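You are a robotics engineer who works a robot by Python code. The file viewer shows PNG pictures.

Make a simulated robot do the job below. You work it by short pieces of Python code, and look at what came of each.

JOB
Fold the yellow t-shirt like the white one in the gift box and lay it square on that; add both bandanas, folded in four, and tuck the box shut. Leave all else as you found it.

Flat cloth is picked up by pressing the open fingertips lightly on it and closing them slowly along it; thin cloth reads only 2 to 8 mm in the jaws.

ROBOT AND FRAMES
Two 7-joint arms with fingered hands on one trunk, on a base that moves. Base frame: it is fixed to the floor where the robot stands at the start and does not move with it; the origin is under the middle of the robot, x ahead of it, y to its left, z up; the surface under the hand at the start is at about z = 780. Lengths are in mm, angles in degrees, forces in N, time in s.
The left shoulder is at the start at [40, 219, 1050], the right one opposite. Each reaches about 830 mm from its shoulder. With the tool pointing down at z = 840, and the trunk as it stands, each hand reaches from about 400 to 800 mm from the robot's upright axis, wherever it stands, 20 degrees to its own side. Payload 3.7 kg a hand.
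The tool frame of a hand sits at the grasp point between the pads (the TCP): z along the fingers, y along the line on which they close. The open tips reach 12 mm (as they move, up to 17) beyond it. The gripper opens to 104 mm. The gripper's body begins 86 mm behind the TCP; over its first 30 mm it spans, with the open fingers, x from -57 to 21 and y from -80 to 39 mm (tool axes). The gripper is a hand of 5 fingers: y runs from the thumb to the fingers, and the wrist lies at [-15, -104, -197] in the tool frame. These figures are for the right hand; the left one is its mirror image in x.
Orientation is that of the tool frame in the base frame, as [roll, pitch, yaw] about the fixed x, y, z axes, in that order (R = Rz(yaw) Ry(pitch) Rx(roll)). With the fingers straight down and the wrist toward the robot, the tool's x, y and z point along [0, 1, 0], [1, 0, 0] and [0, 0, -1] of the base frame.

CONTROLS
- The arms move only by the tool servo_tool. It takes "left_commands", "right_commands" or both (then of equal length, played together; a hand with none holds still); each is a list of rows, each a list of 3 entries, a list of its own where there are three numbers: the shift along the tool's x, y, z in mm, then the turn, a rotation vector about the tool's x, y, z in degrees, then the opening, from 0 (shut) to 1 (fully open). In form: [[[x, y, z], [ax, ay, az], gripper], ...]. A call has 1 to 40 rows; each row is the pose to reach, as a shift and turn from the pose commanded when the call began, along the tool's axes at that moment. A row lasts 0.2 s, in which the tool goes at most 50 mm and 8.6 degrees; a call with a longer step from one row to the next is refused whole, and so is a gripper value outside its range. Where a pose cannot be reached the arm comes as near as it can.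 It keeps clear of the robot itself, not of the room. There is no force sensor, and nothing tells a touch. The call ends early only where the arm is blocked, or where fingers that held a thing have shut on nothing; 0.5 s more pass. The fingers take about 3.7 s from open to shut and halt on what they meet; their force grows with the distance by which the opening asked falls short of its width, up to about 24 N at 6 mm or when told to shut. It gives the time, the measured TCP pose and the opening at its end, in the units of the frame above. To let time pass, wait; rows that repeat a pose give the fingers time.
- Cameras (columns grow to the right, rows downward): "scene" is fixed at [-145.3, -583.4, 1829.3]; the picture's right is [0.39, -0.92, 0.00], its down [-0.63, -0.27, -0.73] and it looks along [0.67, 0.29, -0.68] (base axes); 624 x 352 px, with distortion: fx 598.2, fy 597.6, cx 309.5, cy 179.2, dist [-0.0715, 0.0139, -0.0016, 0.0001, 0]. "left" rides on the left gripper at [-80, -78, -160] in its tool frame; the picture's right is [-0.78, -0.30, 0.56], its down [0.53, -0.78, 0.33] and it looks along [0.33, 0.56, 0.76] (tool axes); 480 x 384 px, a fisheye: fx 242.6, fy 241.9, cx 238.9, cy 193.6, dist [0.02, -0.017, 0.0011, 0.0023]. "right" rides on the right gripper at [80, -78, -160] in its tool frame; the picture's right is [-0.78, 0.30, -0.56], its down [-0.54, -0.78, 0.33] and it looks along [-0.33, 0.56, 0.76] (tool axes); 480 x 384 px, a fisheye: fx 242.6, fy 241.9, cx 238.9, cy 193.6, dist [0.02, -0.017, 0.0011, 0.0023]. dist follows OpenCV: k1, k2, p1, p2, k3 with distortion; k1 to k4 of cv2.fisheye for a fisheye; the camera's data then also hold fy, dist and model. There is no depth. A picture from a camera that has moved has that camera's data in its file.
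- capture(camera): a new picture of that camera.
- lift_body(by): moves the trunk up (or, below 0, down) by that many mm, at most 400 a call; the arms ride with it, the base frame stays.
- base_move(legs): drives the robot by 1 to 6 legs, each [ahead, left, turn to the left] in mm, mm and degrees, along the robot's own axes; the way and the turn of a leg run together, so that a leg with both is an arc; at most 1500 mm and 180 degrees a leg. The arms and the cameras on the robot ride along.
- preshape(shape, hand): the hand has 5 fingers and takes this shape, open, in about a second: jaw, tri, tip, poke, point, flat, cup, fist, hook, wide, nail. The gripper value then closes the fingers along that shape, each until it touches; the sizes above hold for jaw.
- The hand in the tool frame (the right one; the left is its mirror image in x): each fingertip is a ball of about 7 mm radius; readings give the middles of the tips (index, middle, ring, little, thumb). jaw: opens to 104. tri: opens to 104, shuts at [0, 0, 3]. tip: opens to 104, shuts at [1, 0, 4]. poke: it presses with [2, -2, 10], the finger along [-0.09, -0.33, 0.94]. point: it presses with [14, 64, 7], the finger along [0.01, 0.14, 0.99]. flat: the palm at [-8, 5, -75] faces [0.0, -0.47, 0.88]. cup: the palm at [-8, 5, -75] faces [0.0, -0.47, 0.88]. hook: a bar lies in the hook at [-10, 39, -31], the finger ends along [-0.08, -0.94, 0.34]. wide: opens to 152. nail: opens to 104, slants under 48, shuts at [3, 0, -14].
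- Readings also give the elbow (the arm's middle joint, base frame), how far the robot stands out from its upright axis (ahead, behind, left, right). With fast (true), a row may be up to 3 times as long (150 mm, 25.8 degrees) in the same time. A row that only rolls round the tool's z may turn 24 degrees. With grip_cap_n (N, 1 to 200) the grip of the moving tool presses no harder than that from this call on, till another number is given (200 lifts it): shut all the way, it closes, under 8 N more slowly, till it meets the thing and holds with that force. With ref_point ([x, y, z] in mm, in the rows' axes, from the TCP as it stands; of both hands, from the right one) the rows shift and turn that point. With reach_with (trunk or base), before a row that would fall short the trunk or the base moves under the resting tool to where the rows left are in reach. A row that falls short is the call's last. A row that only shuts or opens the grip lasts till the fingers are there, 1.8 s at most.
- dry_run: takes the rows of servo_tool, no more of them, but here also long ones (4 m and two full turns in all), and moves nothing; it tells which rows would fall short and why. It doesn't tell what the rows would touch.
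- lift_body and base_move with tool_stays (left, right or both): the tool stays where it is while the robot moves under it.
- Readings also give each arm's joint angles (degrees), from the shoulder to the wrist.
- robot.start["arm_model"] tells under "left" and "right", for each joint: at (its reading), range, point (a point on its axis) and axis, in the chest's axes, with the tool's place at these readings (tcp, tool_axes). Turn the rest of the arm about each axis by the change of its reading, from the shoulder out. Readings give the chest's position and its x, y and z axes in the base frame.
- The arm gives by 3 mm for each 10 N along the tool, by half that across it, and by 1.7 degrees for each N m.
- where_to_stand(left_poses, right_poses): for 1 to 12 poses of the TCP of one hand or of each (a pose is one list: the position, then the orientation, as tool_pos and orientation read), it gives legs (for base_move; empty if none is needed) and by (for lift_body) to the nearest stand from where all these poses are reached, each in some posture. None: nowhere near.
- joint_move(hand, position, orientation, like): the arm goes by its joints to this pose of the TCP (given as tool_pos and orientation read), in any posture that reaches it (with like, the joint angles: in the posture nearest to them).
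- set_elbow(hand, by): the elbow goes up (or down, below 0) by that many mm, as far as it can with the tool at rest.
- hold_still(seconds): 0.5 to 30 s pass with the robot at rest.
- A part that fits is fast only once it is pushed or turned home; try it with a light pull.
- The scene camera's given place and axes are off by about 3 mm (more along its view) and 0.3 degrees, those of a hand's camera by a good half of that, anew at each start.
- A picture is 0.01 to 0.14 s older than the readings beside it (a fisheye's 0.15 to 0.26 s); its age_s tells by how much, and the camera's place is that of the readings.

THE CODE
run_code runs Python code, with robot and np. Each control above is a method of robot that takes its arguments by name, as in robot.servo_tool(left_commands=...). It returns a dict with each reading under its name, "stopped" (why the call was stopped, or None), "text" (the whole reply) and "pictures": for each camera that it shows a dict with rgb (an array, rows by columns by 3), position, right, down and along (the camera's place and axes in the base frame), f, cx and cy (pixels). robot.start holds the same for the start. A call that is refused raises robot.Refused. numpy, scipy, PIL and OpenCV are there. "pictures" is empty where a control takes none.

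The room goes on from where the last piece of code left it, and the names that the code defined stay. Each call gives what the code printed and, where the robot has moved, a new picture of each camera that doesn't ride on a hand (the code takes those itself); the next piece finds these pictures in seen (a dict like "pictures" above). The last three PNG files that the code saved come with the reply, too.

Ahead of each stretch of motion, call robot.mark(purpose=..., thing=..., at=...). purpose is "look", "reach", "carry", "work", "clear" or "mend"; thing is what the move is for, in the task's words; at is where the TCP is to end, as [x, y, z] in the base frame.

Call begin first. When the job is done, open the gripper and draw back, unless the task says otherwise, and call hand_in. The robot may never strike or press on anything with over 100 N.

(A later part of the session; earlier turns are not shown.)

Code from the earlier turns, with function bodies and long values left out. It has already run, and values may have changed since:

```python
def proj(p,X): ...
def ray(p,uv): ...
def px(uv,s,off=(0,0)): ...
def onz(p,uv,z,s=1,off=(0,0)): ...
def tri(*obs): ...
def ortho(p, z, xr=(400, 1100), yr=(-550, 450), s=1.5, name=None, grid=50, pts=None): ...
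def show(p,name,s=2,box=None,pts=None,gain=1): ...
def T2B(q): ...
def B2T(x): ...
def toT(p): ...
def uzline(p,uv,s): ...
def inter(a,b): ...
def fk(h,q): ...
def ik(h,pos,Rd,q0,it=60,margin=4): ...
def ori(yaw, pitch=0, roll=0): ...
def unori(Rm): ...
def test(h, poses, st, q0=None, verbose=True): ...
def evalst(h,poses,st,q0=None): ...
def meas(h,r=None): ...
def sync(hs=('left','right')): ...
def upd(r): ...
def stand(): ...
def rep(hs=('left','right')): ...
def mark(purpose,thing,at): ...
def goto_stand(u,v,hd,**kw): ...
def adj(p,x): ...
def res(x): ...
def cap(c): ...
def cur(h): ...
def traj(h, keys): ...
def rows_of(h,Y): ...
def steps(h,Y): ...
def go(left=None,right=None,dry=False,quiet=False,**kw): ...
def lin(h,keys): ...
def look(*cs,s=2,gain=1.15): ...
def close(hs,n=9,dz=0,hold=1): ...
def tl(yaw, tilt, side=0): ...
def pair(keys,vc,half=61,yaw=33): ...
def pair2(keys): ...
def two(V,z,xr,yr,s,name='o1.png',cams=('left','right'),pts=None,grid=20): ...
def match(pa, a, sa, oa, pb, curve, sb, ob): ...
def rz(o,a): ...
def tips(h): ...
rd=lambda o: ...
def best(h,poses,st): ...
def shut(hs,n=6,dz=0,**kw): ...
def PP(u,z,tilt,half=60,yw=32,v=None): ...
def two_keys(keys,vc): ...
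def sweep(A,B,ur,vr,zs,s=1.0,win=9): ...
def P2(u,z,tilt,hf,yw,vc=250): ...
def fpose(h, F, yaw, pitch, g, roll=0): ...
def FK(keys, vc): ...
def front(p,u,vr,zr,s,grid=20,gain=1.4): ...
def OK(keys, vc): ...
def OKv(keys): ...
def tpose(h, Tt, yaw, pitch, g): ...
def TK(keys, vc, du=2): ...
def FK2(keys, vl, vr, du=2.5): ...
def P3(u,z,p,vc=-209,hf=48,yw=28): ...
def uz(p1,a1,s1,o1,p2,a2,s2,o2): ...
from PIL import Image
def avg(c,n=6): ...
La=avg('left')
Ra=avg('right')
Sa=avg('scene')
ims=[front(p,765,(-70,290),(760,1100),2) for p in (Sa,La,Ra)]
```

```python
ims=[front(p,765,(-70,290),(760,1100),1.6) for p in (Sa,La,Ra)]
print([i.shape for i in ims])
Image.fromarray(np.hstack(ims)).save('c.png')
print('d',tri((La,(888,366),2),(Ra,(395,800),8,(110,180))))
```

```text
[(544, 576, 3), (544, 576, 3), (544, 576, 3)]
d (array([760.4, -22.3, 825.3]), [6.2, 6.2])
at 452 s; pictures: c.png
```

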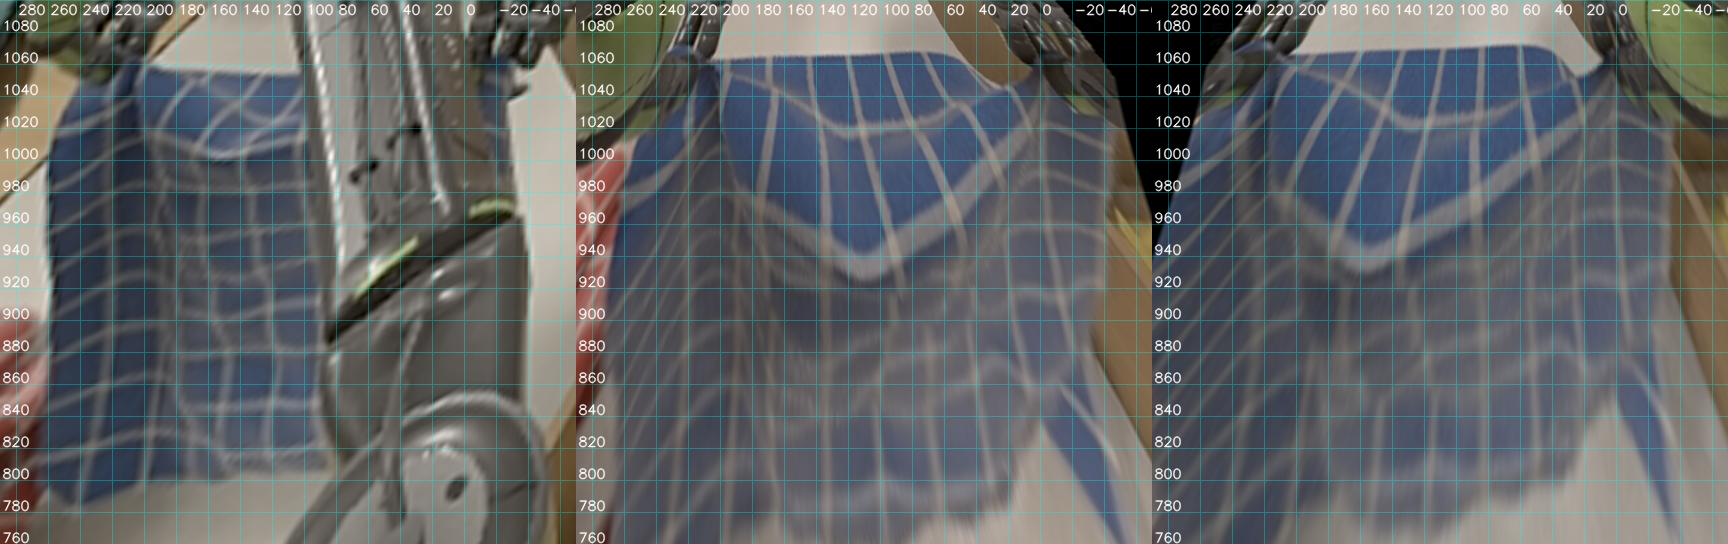

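```python
def PK(keys,vl,vr,yl,yr):
    # keys (n,u,z,pitch,g)
    return dict(left=[(n,[u,vl,z-1,yl,p,0,g]) for n,u,z,p,g in keys], right=[(n,[u,vr,z,yr,p,0,g]) for n,u,z,p,g in keys])
K=PK([(2,780,1050,3,0),(5,745,1022,3,0),(8,690,1003,0,0),(12,625,955,-6,0),(16,575,908,-10,0)],226,-11,-4,4)
r=go(**K,dry=True)
```

```text
{'left': (np.float64(21.7), np.float64(1.6)), 'right': (np.float64(21.7), np.float64(1.6))}
every row is in reach
left fingertips at the last pose, as now bent (base frame): [[612.0, 111.0, 902.0], [617.0, 126.0, 902.0], [619.0, 143.0, 905.0], [627.0, 156.0, 916.0], [601.0, 118.0, 907.0]]
right fingertips at the last pose, as now bent (base frame): [[574.0, -111.0, 902.0], [570.0, -128.0, 903.0], [566.0, -144.0, 906.0], [567.0, -160.0, 919.0], [559.0, -115.0, 908.0]]
at 452 s; pictures: scene
```

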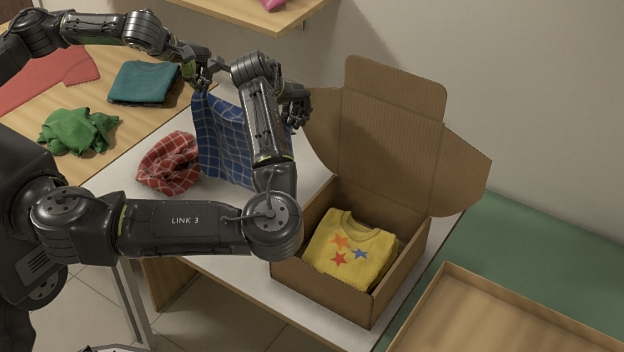

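```python
mark('work','blue bandana',[575,226,908])
go(**K)
V=look('scene','left','right')
two(V,783,(540,800),(-60,300),2.3,name='o1.png',grid=20)
```

```text
t 455.4 stopped None stand [ 236.6  271.4    0.  1148.8]
  left [573.8 225.9 905.9] [ -3.9 -10.1   0.2] w 11.2 | meas-cmd [-1.2 -0.1 -1.1] q [ 84  10 -91 121  58 -99 104] elb [ 589.  528. 1115.]
  right [574.7 -12.  908.5] [  3.9 -10.1   0.1] w 5.3 | meas-cmd [-0.3 -1.   0.5] q [ 69  84 -75 140  62 -72  56] elb [ 325. -260. 1136.]
  wall 14s
at 456 s; pictures: scene, left.png, right.png, o1.png
```

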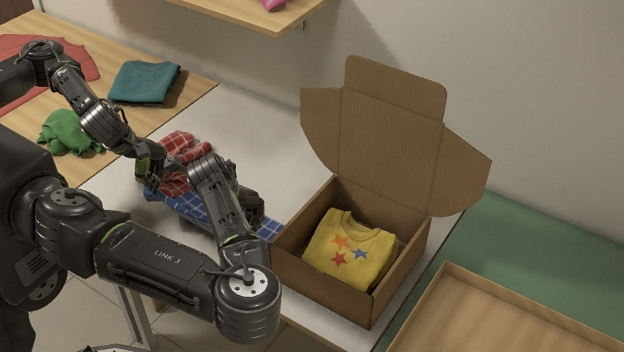

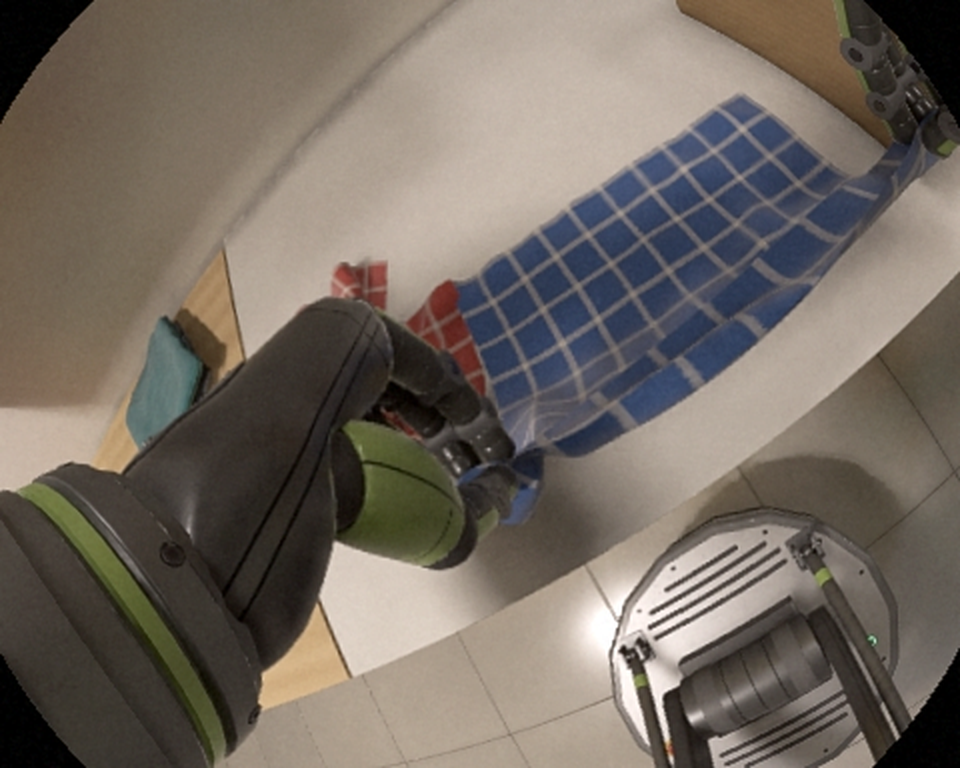

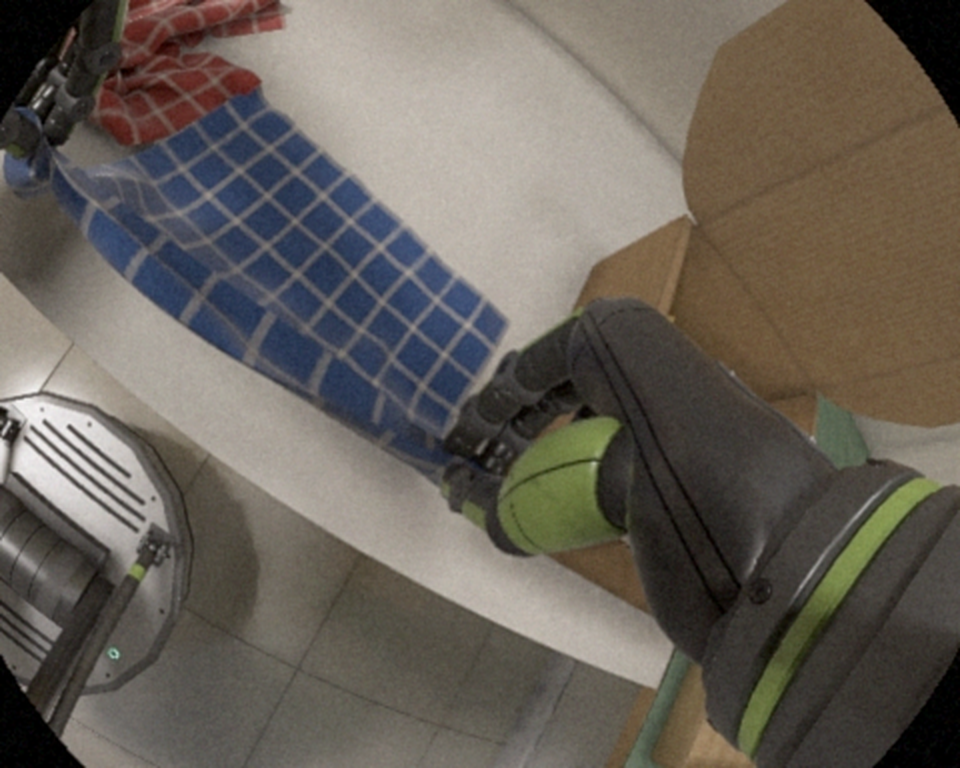

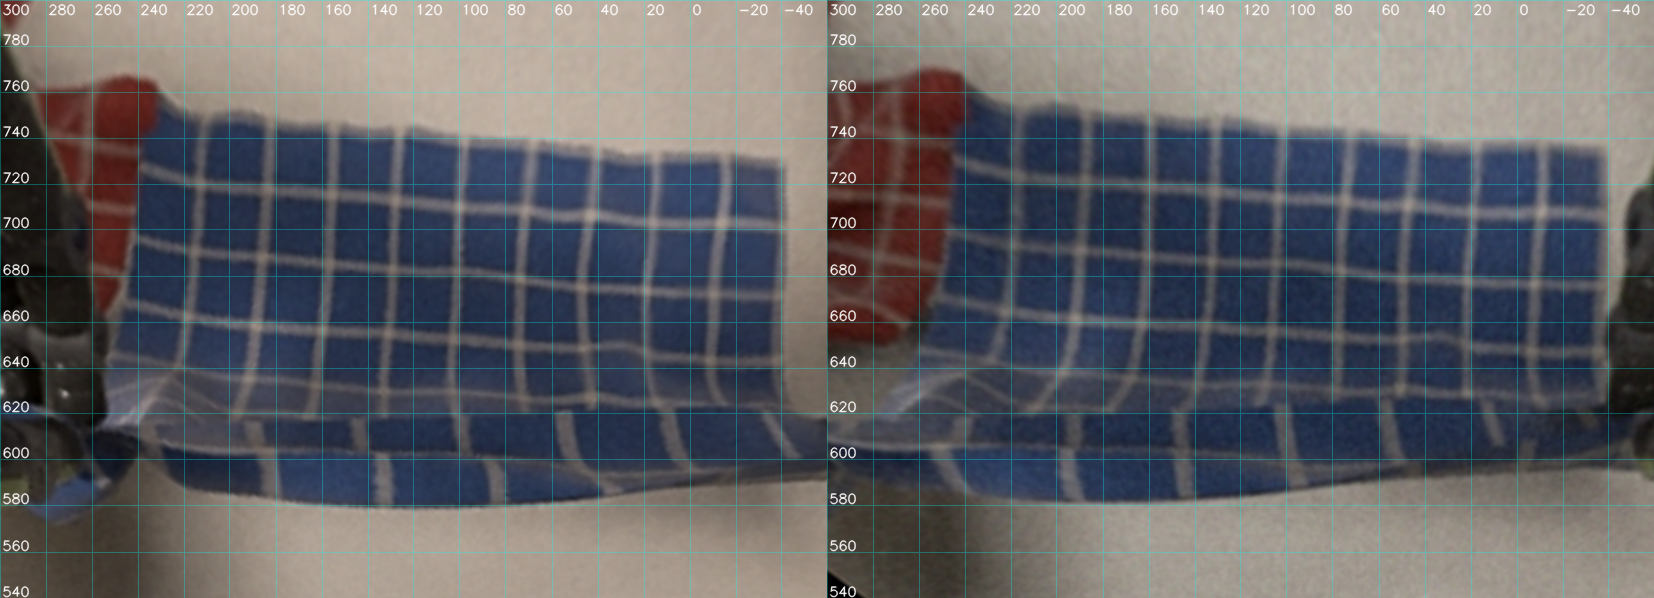

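```python
mark('work','blue bandana',[724,218,797])
KL=[(3,[625,224,910,-5,-7,0,0]),(6,[678,221,886,-6,-2,0,0]),(9,[714,219,848,-7,2,0,0]),(12,[724,218,815,-7,3,0,0]),(14,[724,218,797,-7,3,0,0])]
KR=[(3,[612,-12,910,3,-7,-2,0]),(6,[656,-14,884,2,-2,-4,0]),(9,[689,-15,847,0,2,-5,0]),(12,[698,-16,816,0,3,-5,0]),(14,[698,-16,799,0,3,-5,0])]
go(left=KL,right=KR)
V=look('scene','left','right')
two(V,787,(560,800),(-60,300),2.3,name='o1.png',grid=20)
```

```text
t 459.0 stopped None stand [ 236.6  271.4    0.  1148.6]
  left [723.2 217.1 796.2] [-7.1  3.   0. ] w 11.2 | meas-cmd [-0.8 -0.9 -0.8] q [  75   10 -102   94   32  -74   92] elb [ 578.  530. 1063.]
  right [697.7 -16.7 798.8] [ 0.2  2.7 -5. ] w 5.3 | meas-cmd [-0.3 -0.7 -0.2] q [ 59  66 -85 118  27 -59  68] elb [ 400. -229. 1075.]
  wall 13s
at 459 s; pictures: scene, left.png, right.png, o1.png
```

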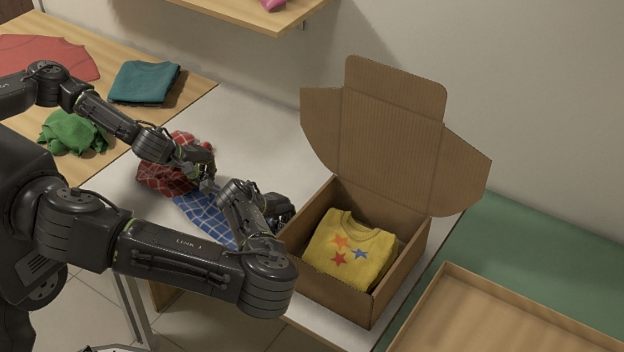

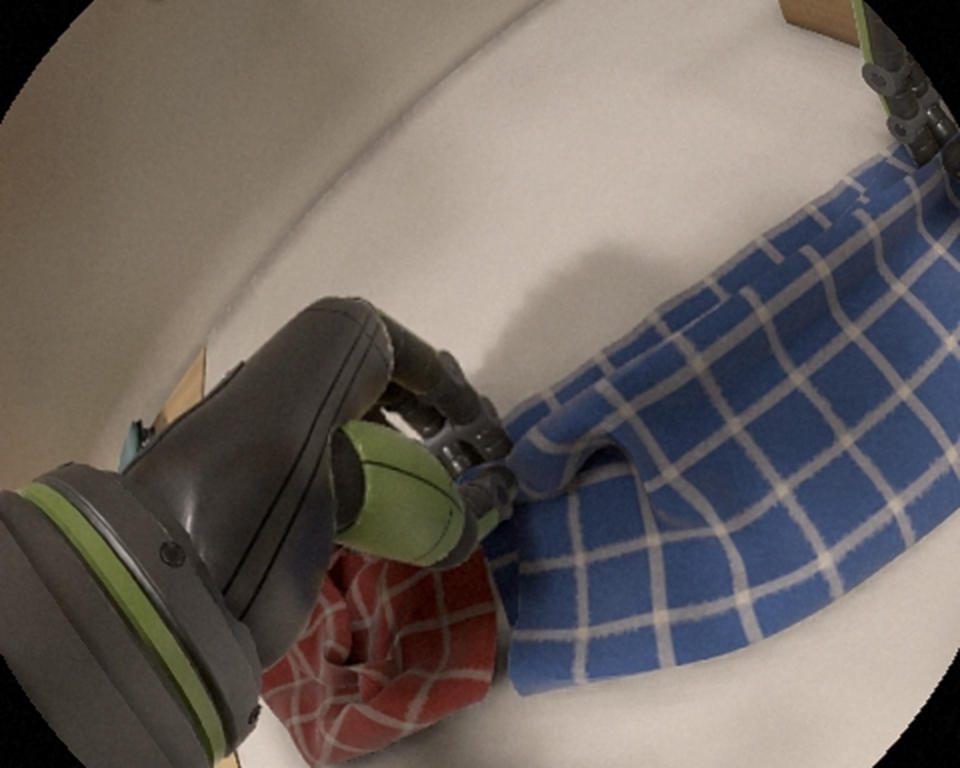

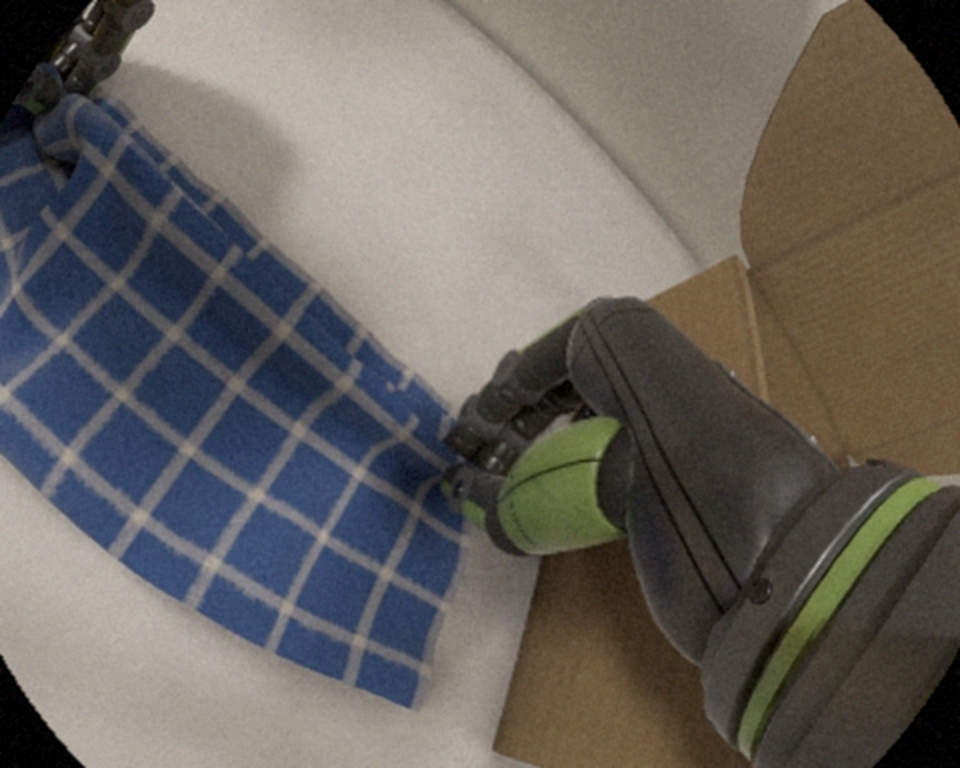

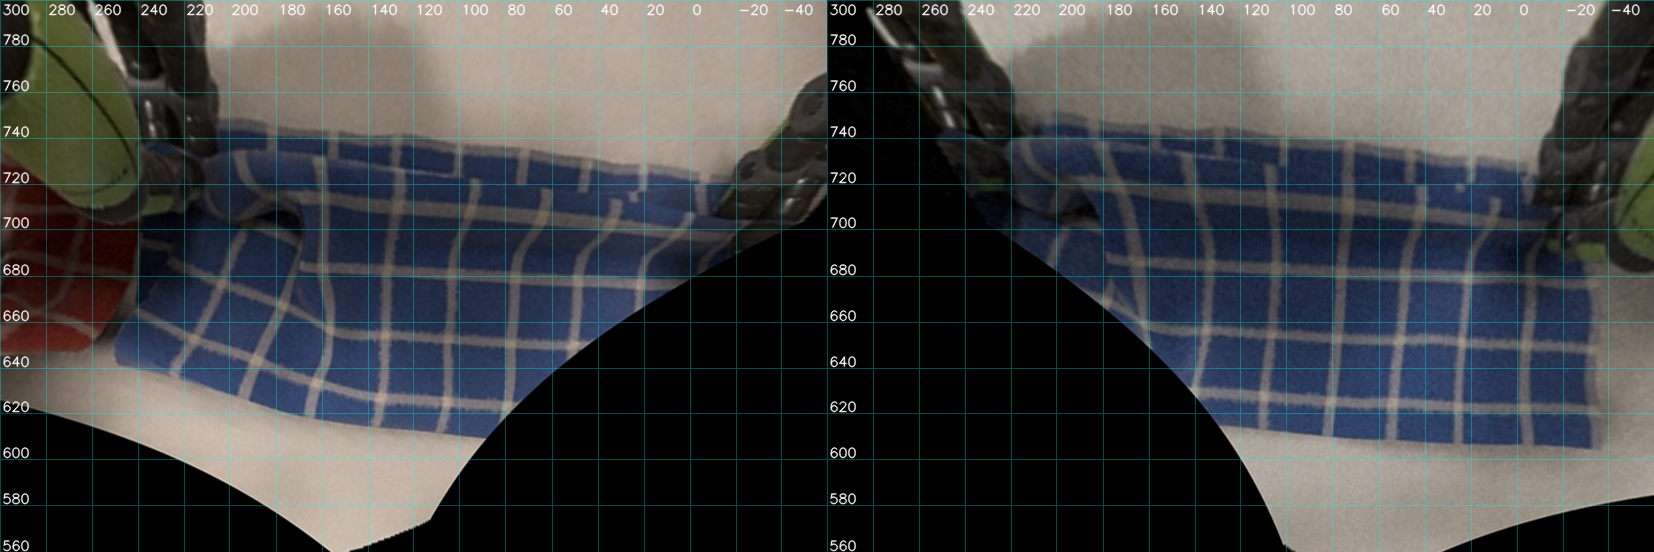

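```python
mark('clear','blue bandana',[715,222,870])
KL=[(4,[728,221,796,-7,3,0,.3]),(6,[730,223,815,-7,3,0,.34]),(10,[700,222,880,-7,3,0,.34])]
KR=[(4,[702,-16,798,0,3,-5,.3]),(6,[703,-15,818,0,3,-5,.34]),(10,[680,-8,880,3,3,-3,.34])]
go(left=KL,right=KR)
V=look('scene','left','right')
two(V,787,(560,800),(-60,300),2.3,name='o1.png',grid=20)
```

```text
t 461.6 stopped None stand [ 236.6  271.4    0.  1149.1]
  left [699.1 222.1 879.2] [-7.1  3.   0. ] w 33.3 | meas-cmd [-0.9  0.1 -0.8] q [ 82  13 -97 106  40 -83  92] elb [ 586.  545. 1106.]
  right [680.3  -9.  880. ] [ 3.   3.  -3.4] w 34.0 | meas-cmd [ 0.3 -1.   0. ] q [ 66  72 -79 127  40 -64  61] elb [ 380. -243. 1106.]
  wall 6s
at 462 s; pictures: scene, left.png, right.png, o1.png
```

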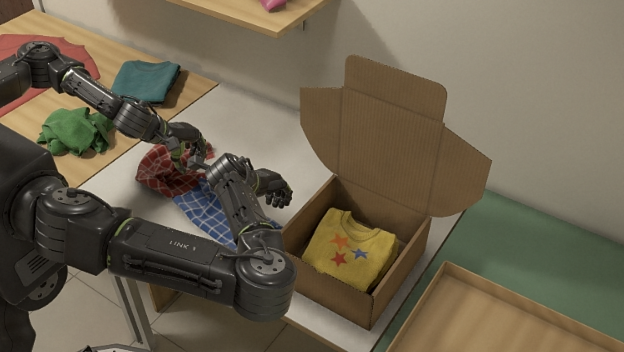

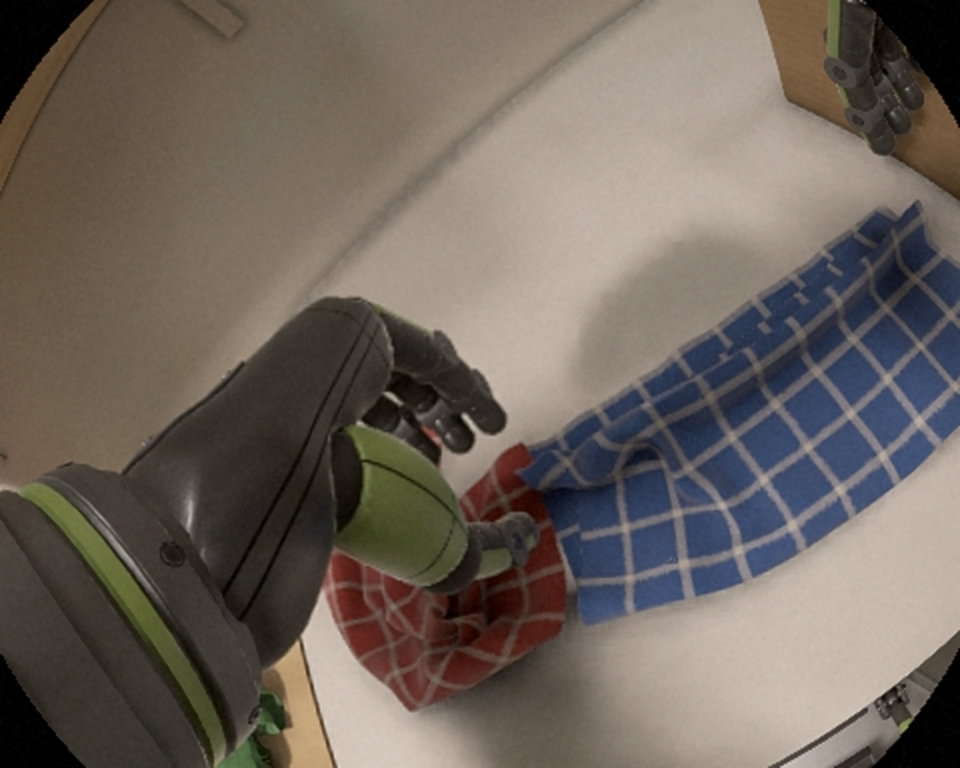

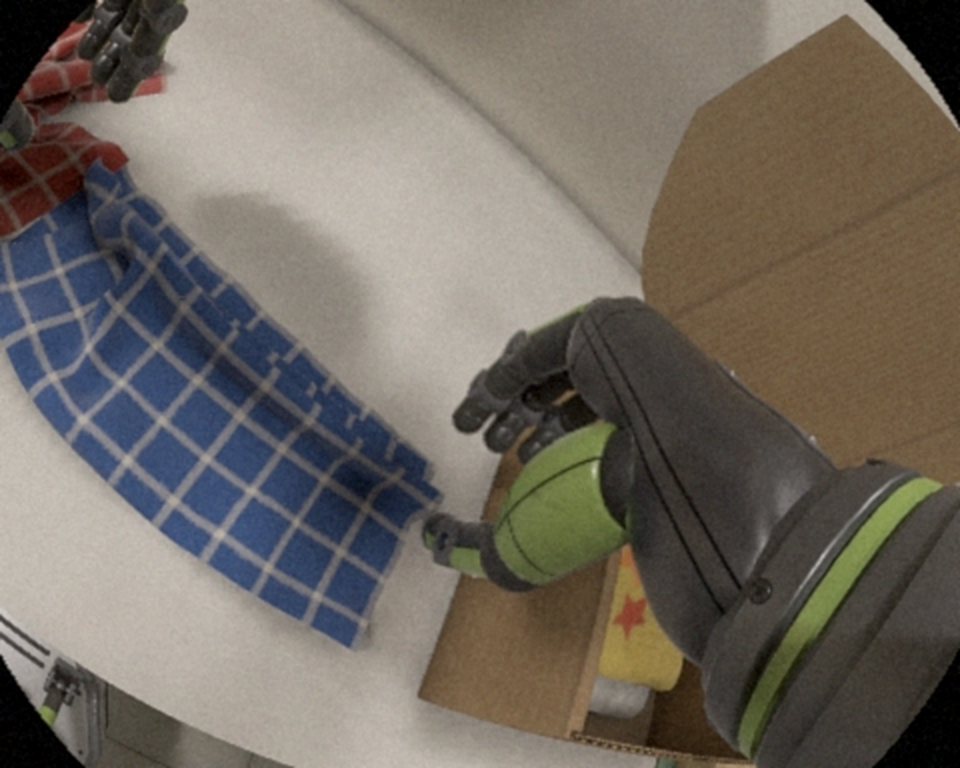

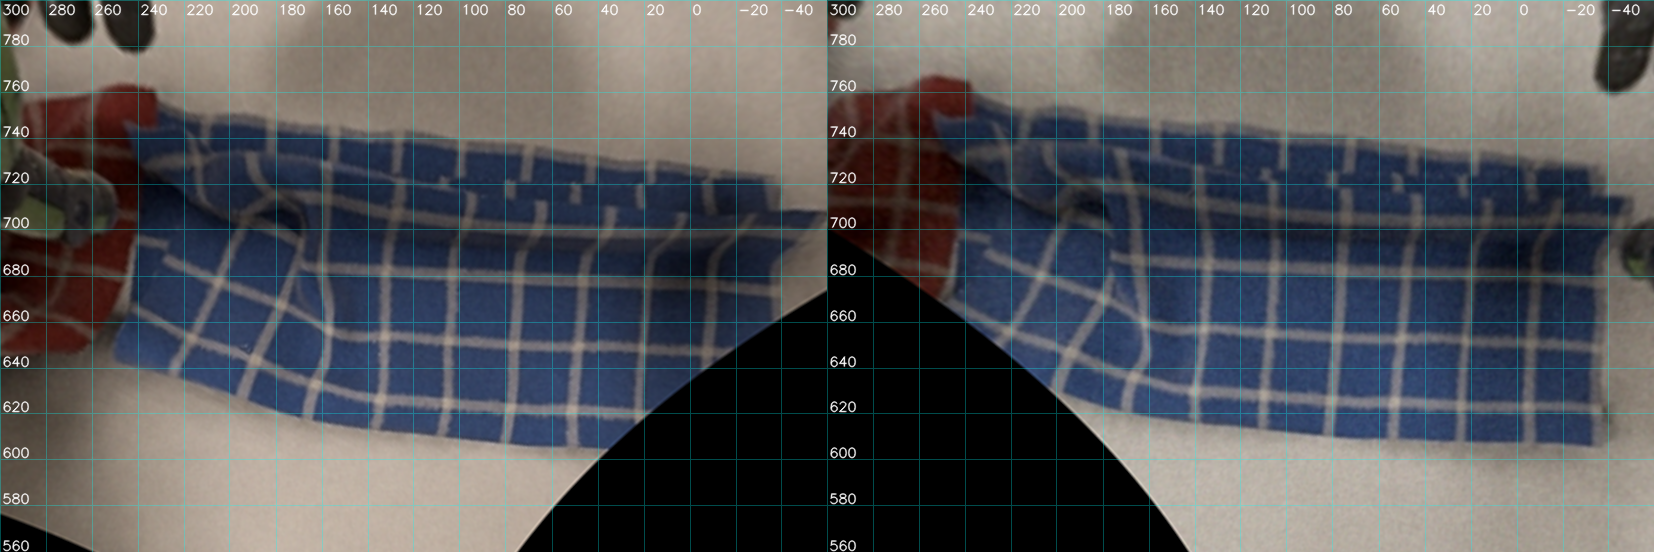

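```python
La=avg('left'); Ra=avg('right'); Sa=avg('scene')
show(La,'a.png',s=7,box=(240,85,480,325),gain=1.7)
show(Ra,'b.png',s=7,box=(0,60,240,335),gain=1.7)
show(Sa,'c.png',s=12,box=(160,165,295,265),gain=1.7)
```

```text
at 462 s; pictures: a.png, b.png, c.png
```

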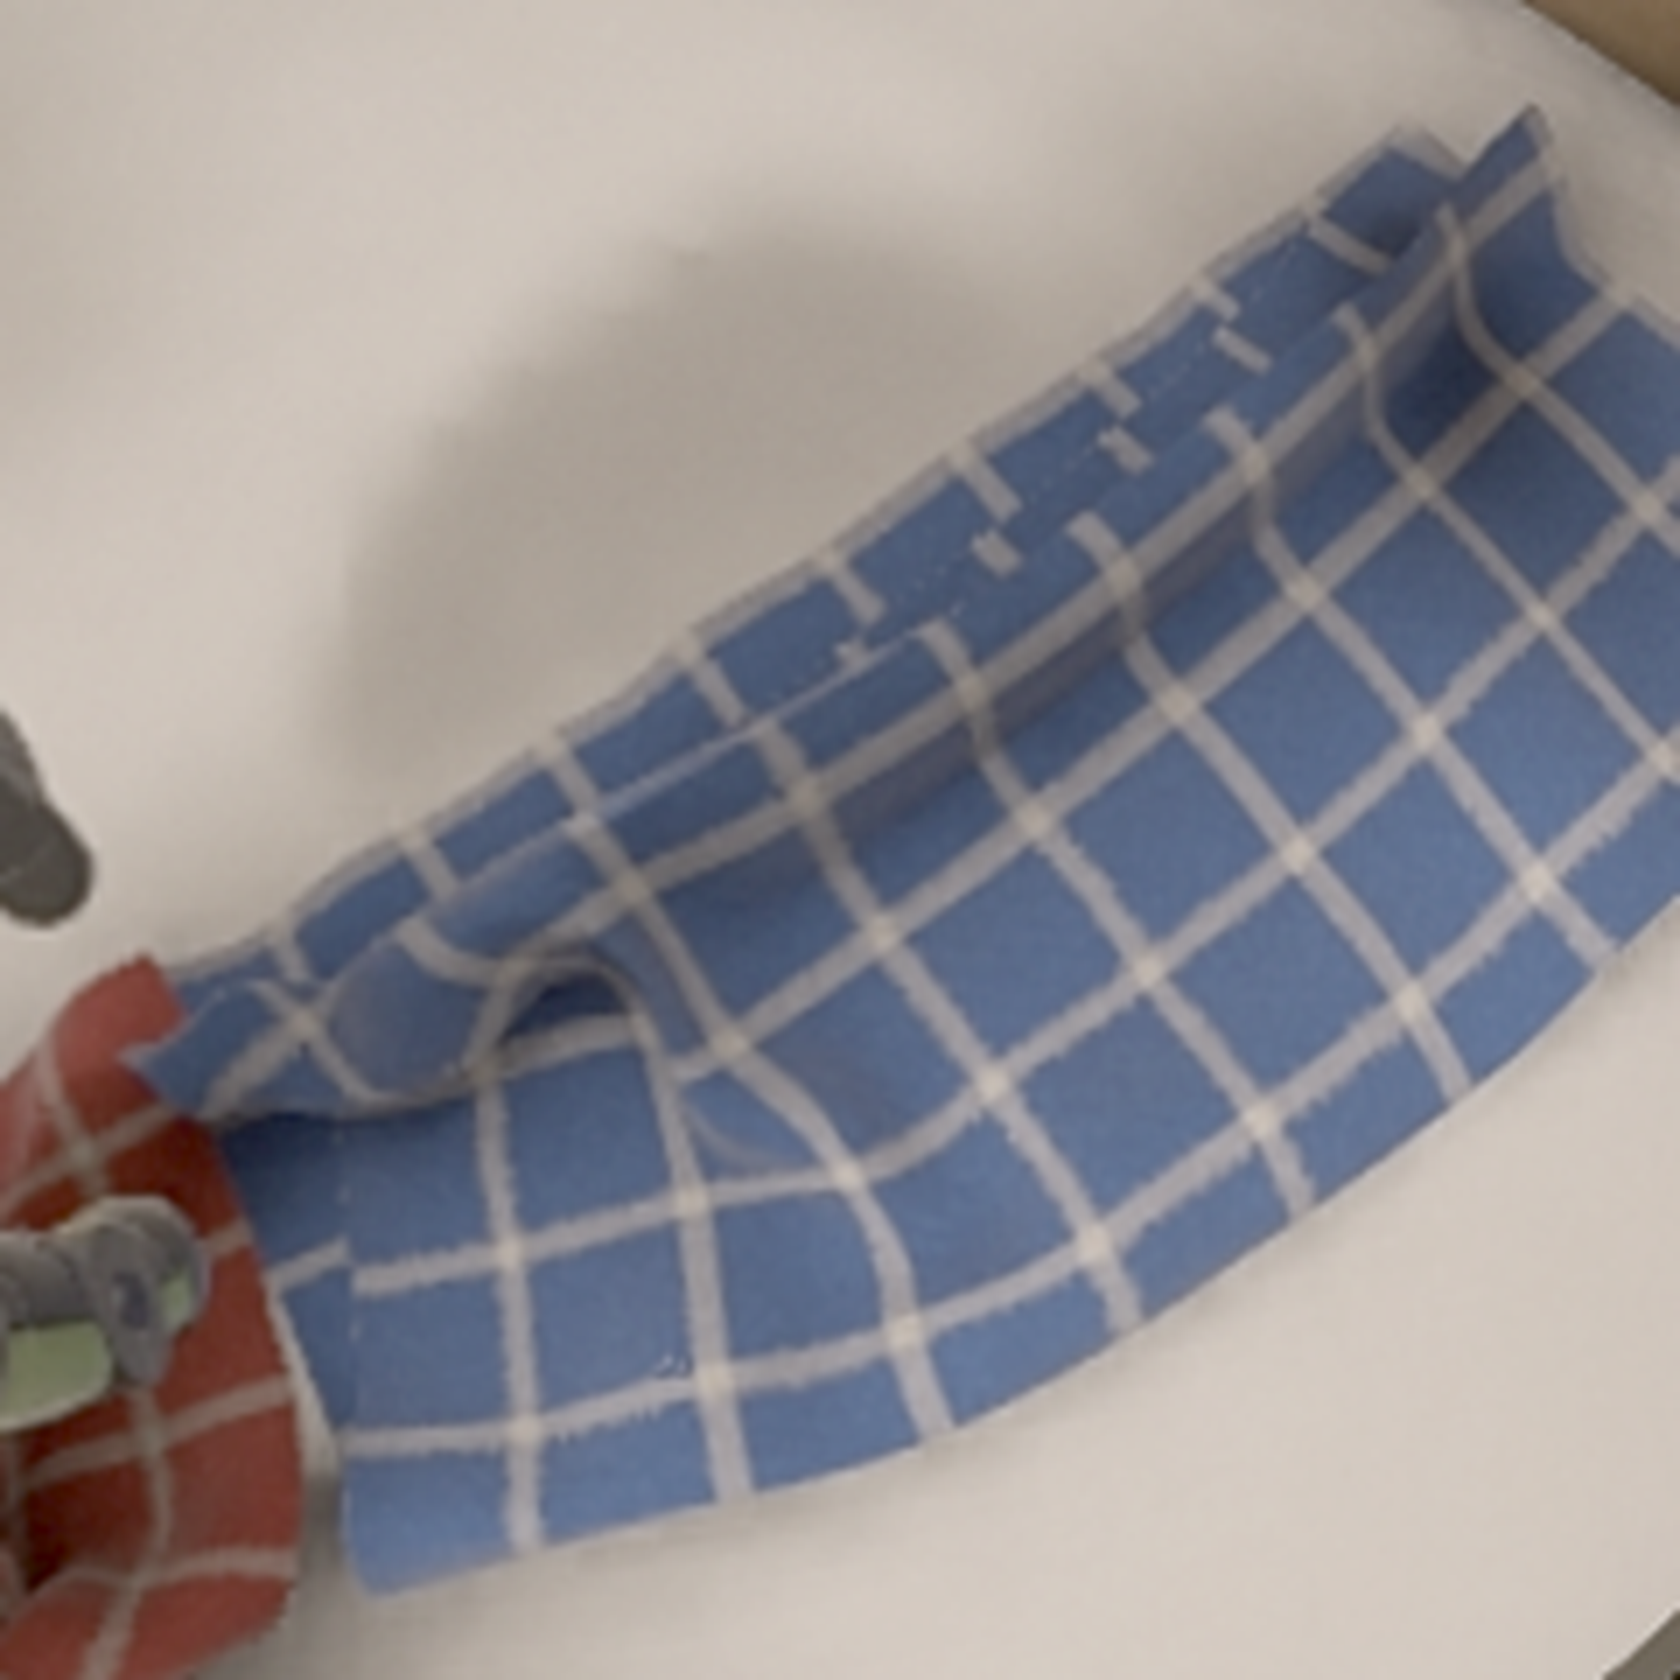

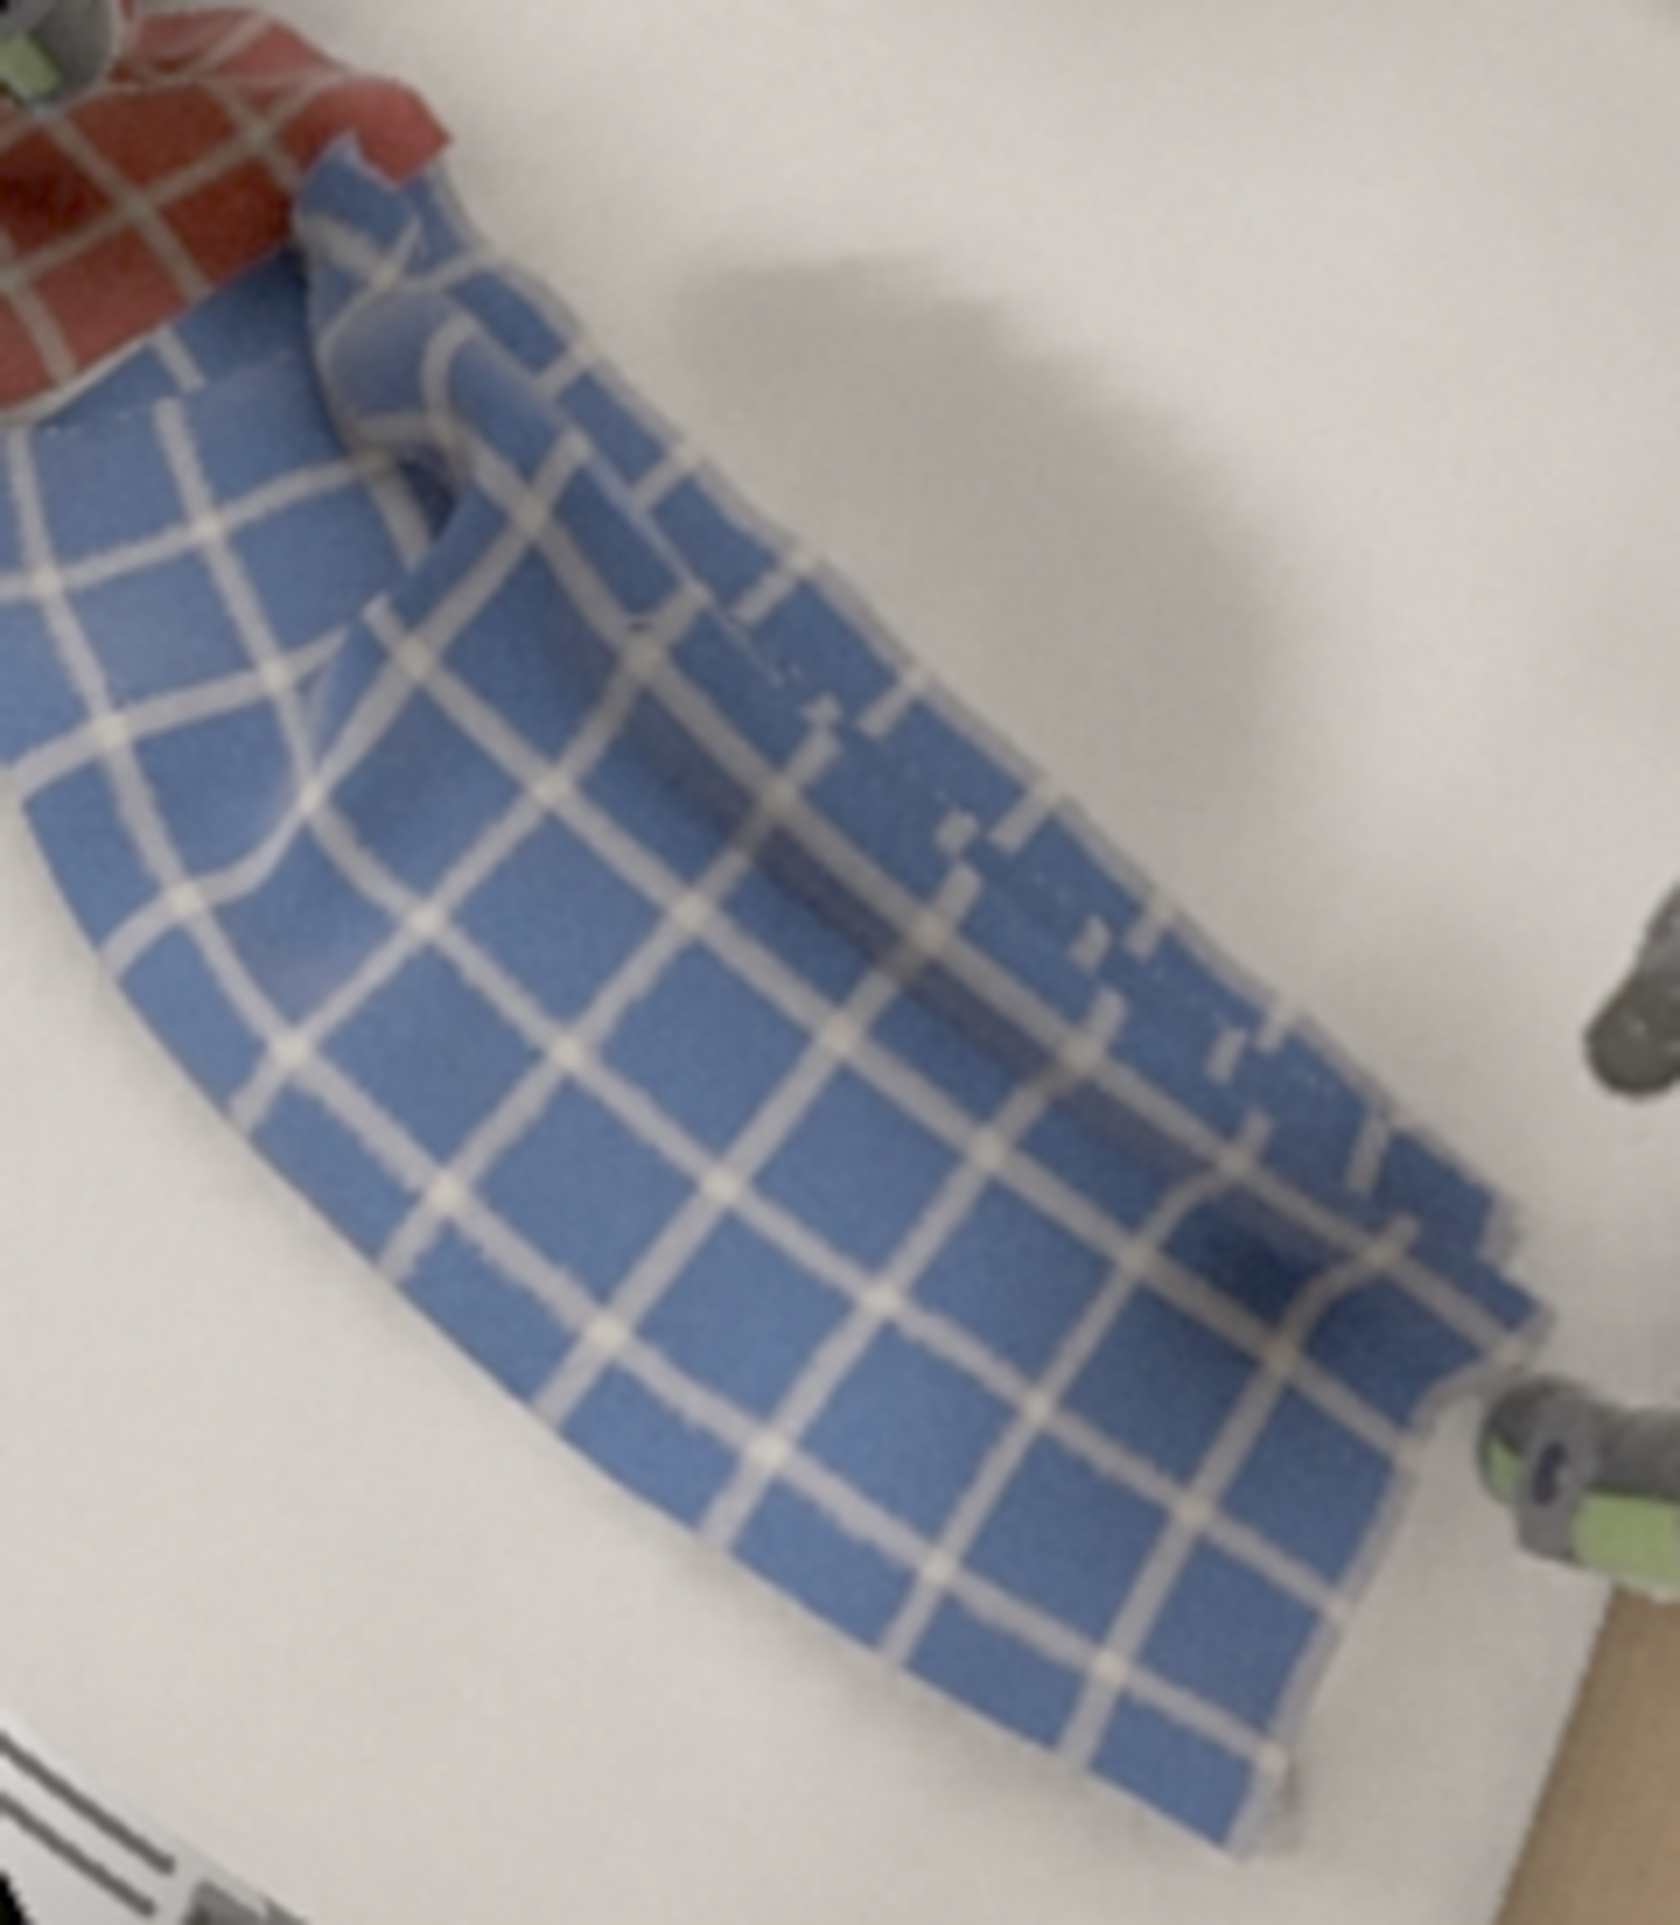

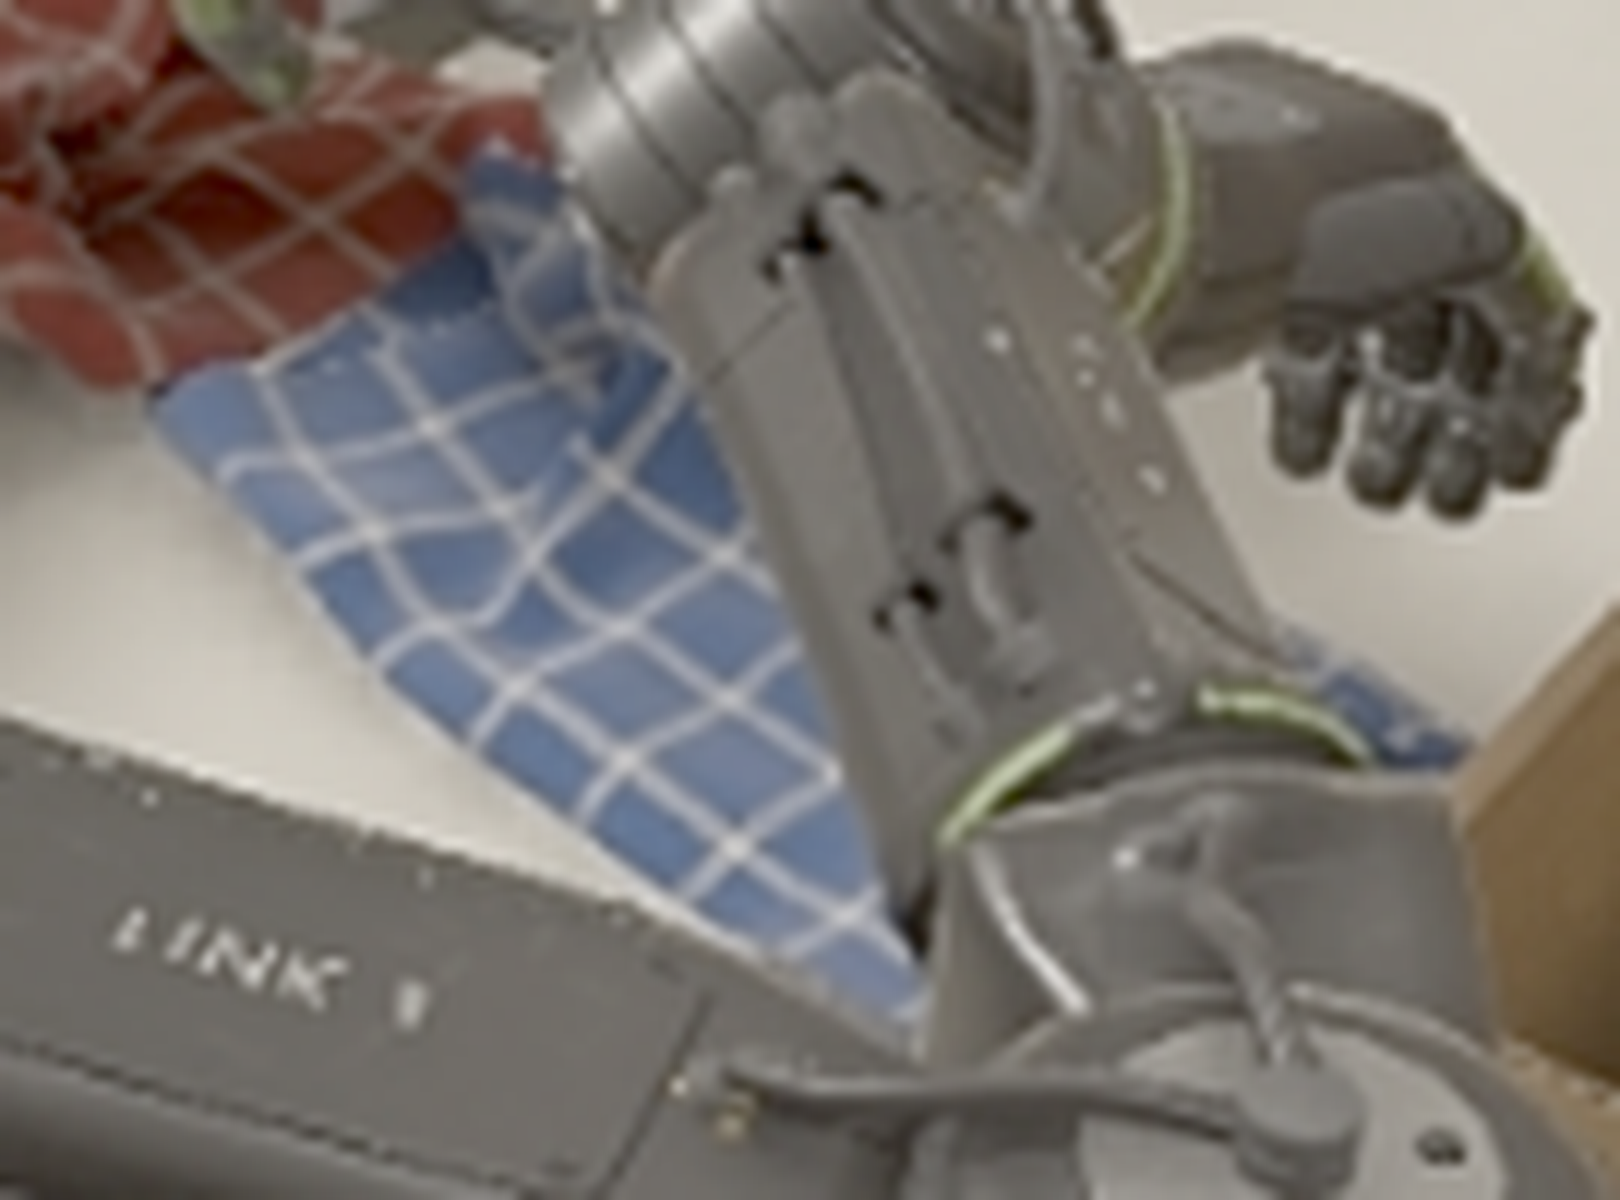

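```python
two({'scene':Sa,'left':La},781,(500,940),(200,720),1.6,name='o1.png',cams=('scene','left'),grid=20)
show(Sa,'a.png',s=8,box=(30,90,230,215),gain=1.5)
```

```text
at 462 s; pictures: o1.png, a.png
```

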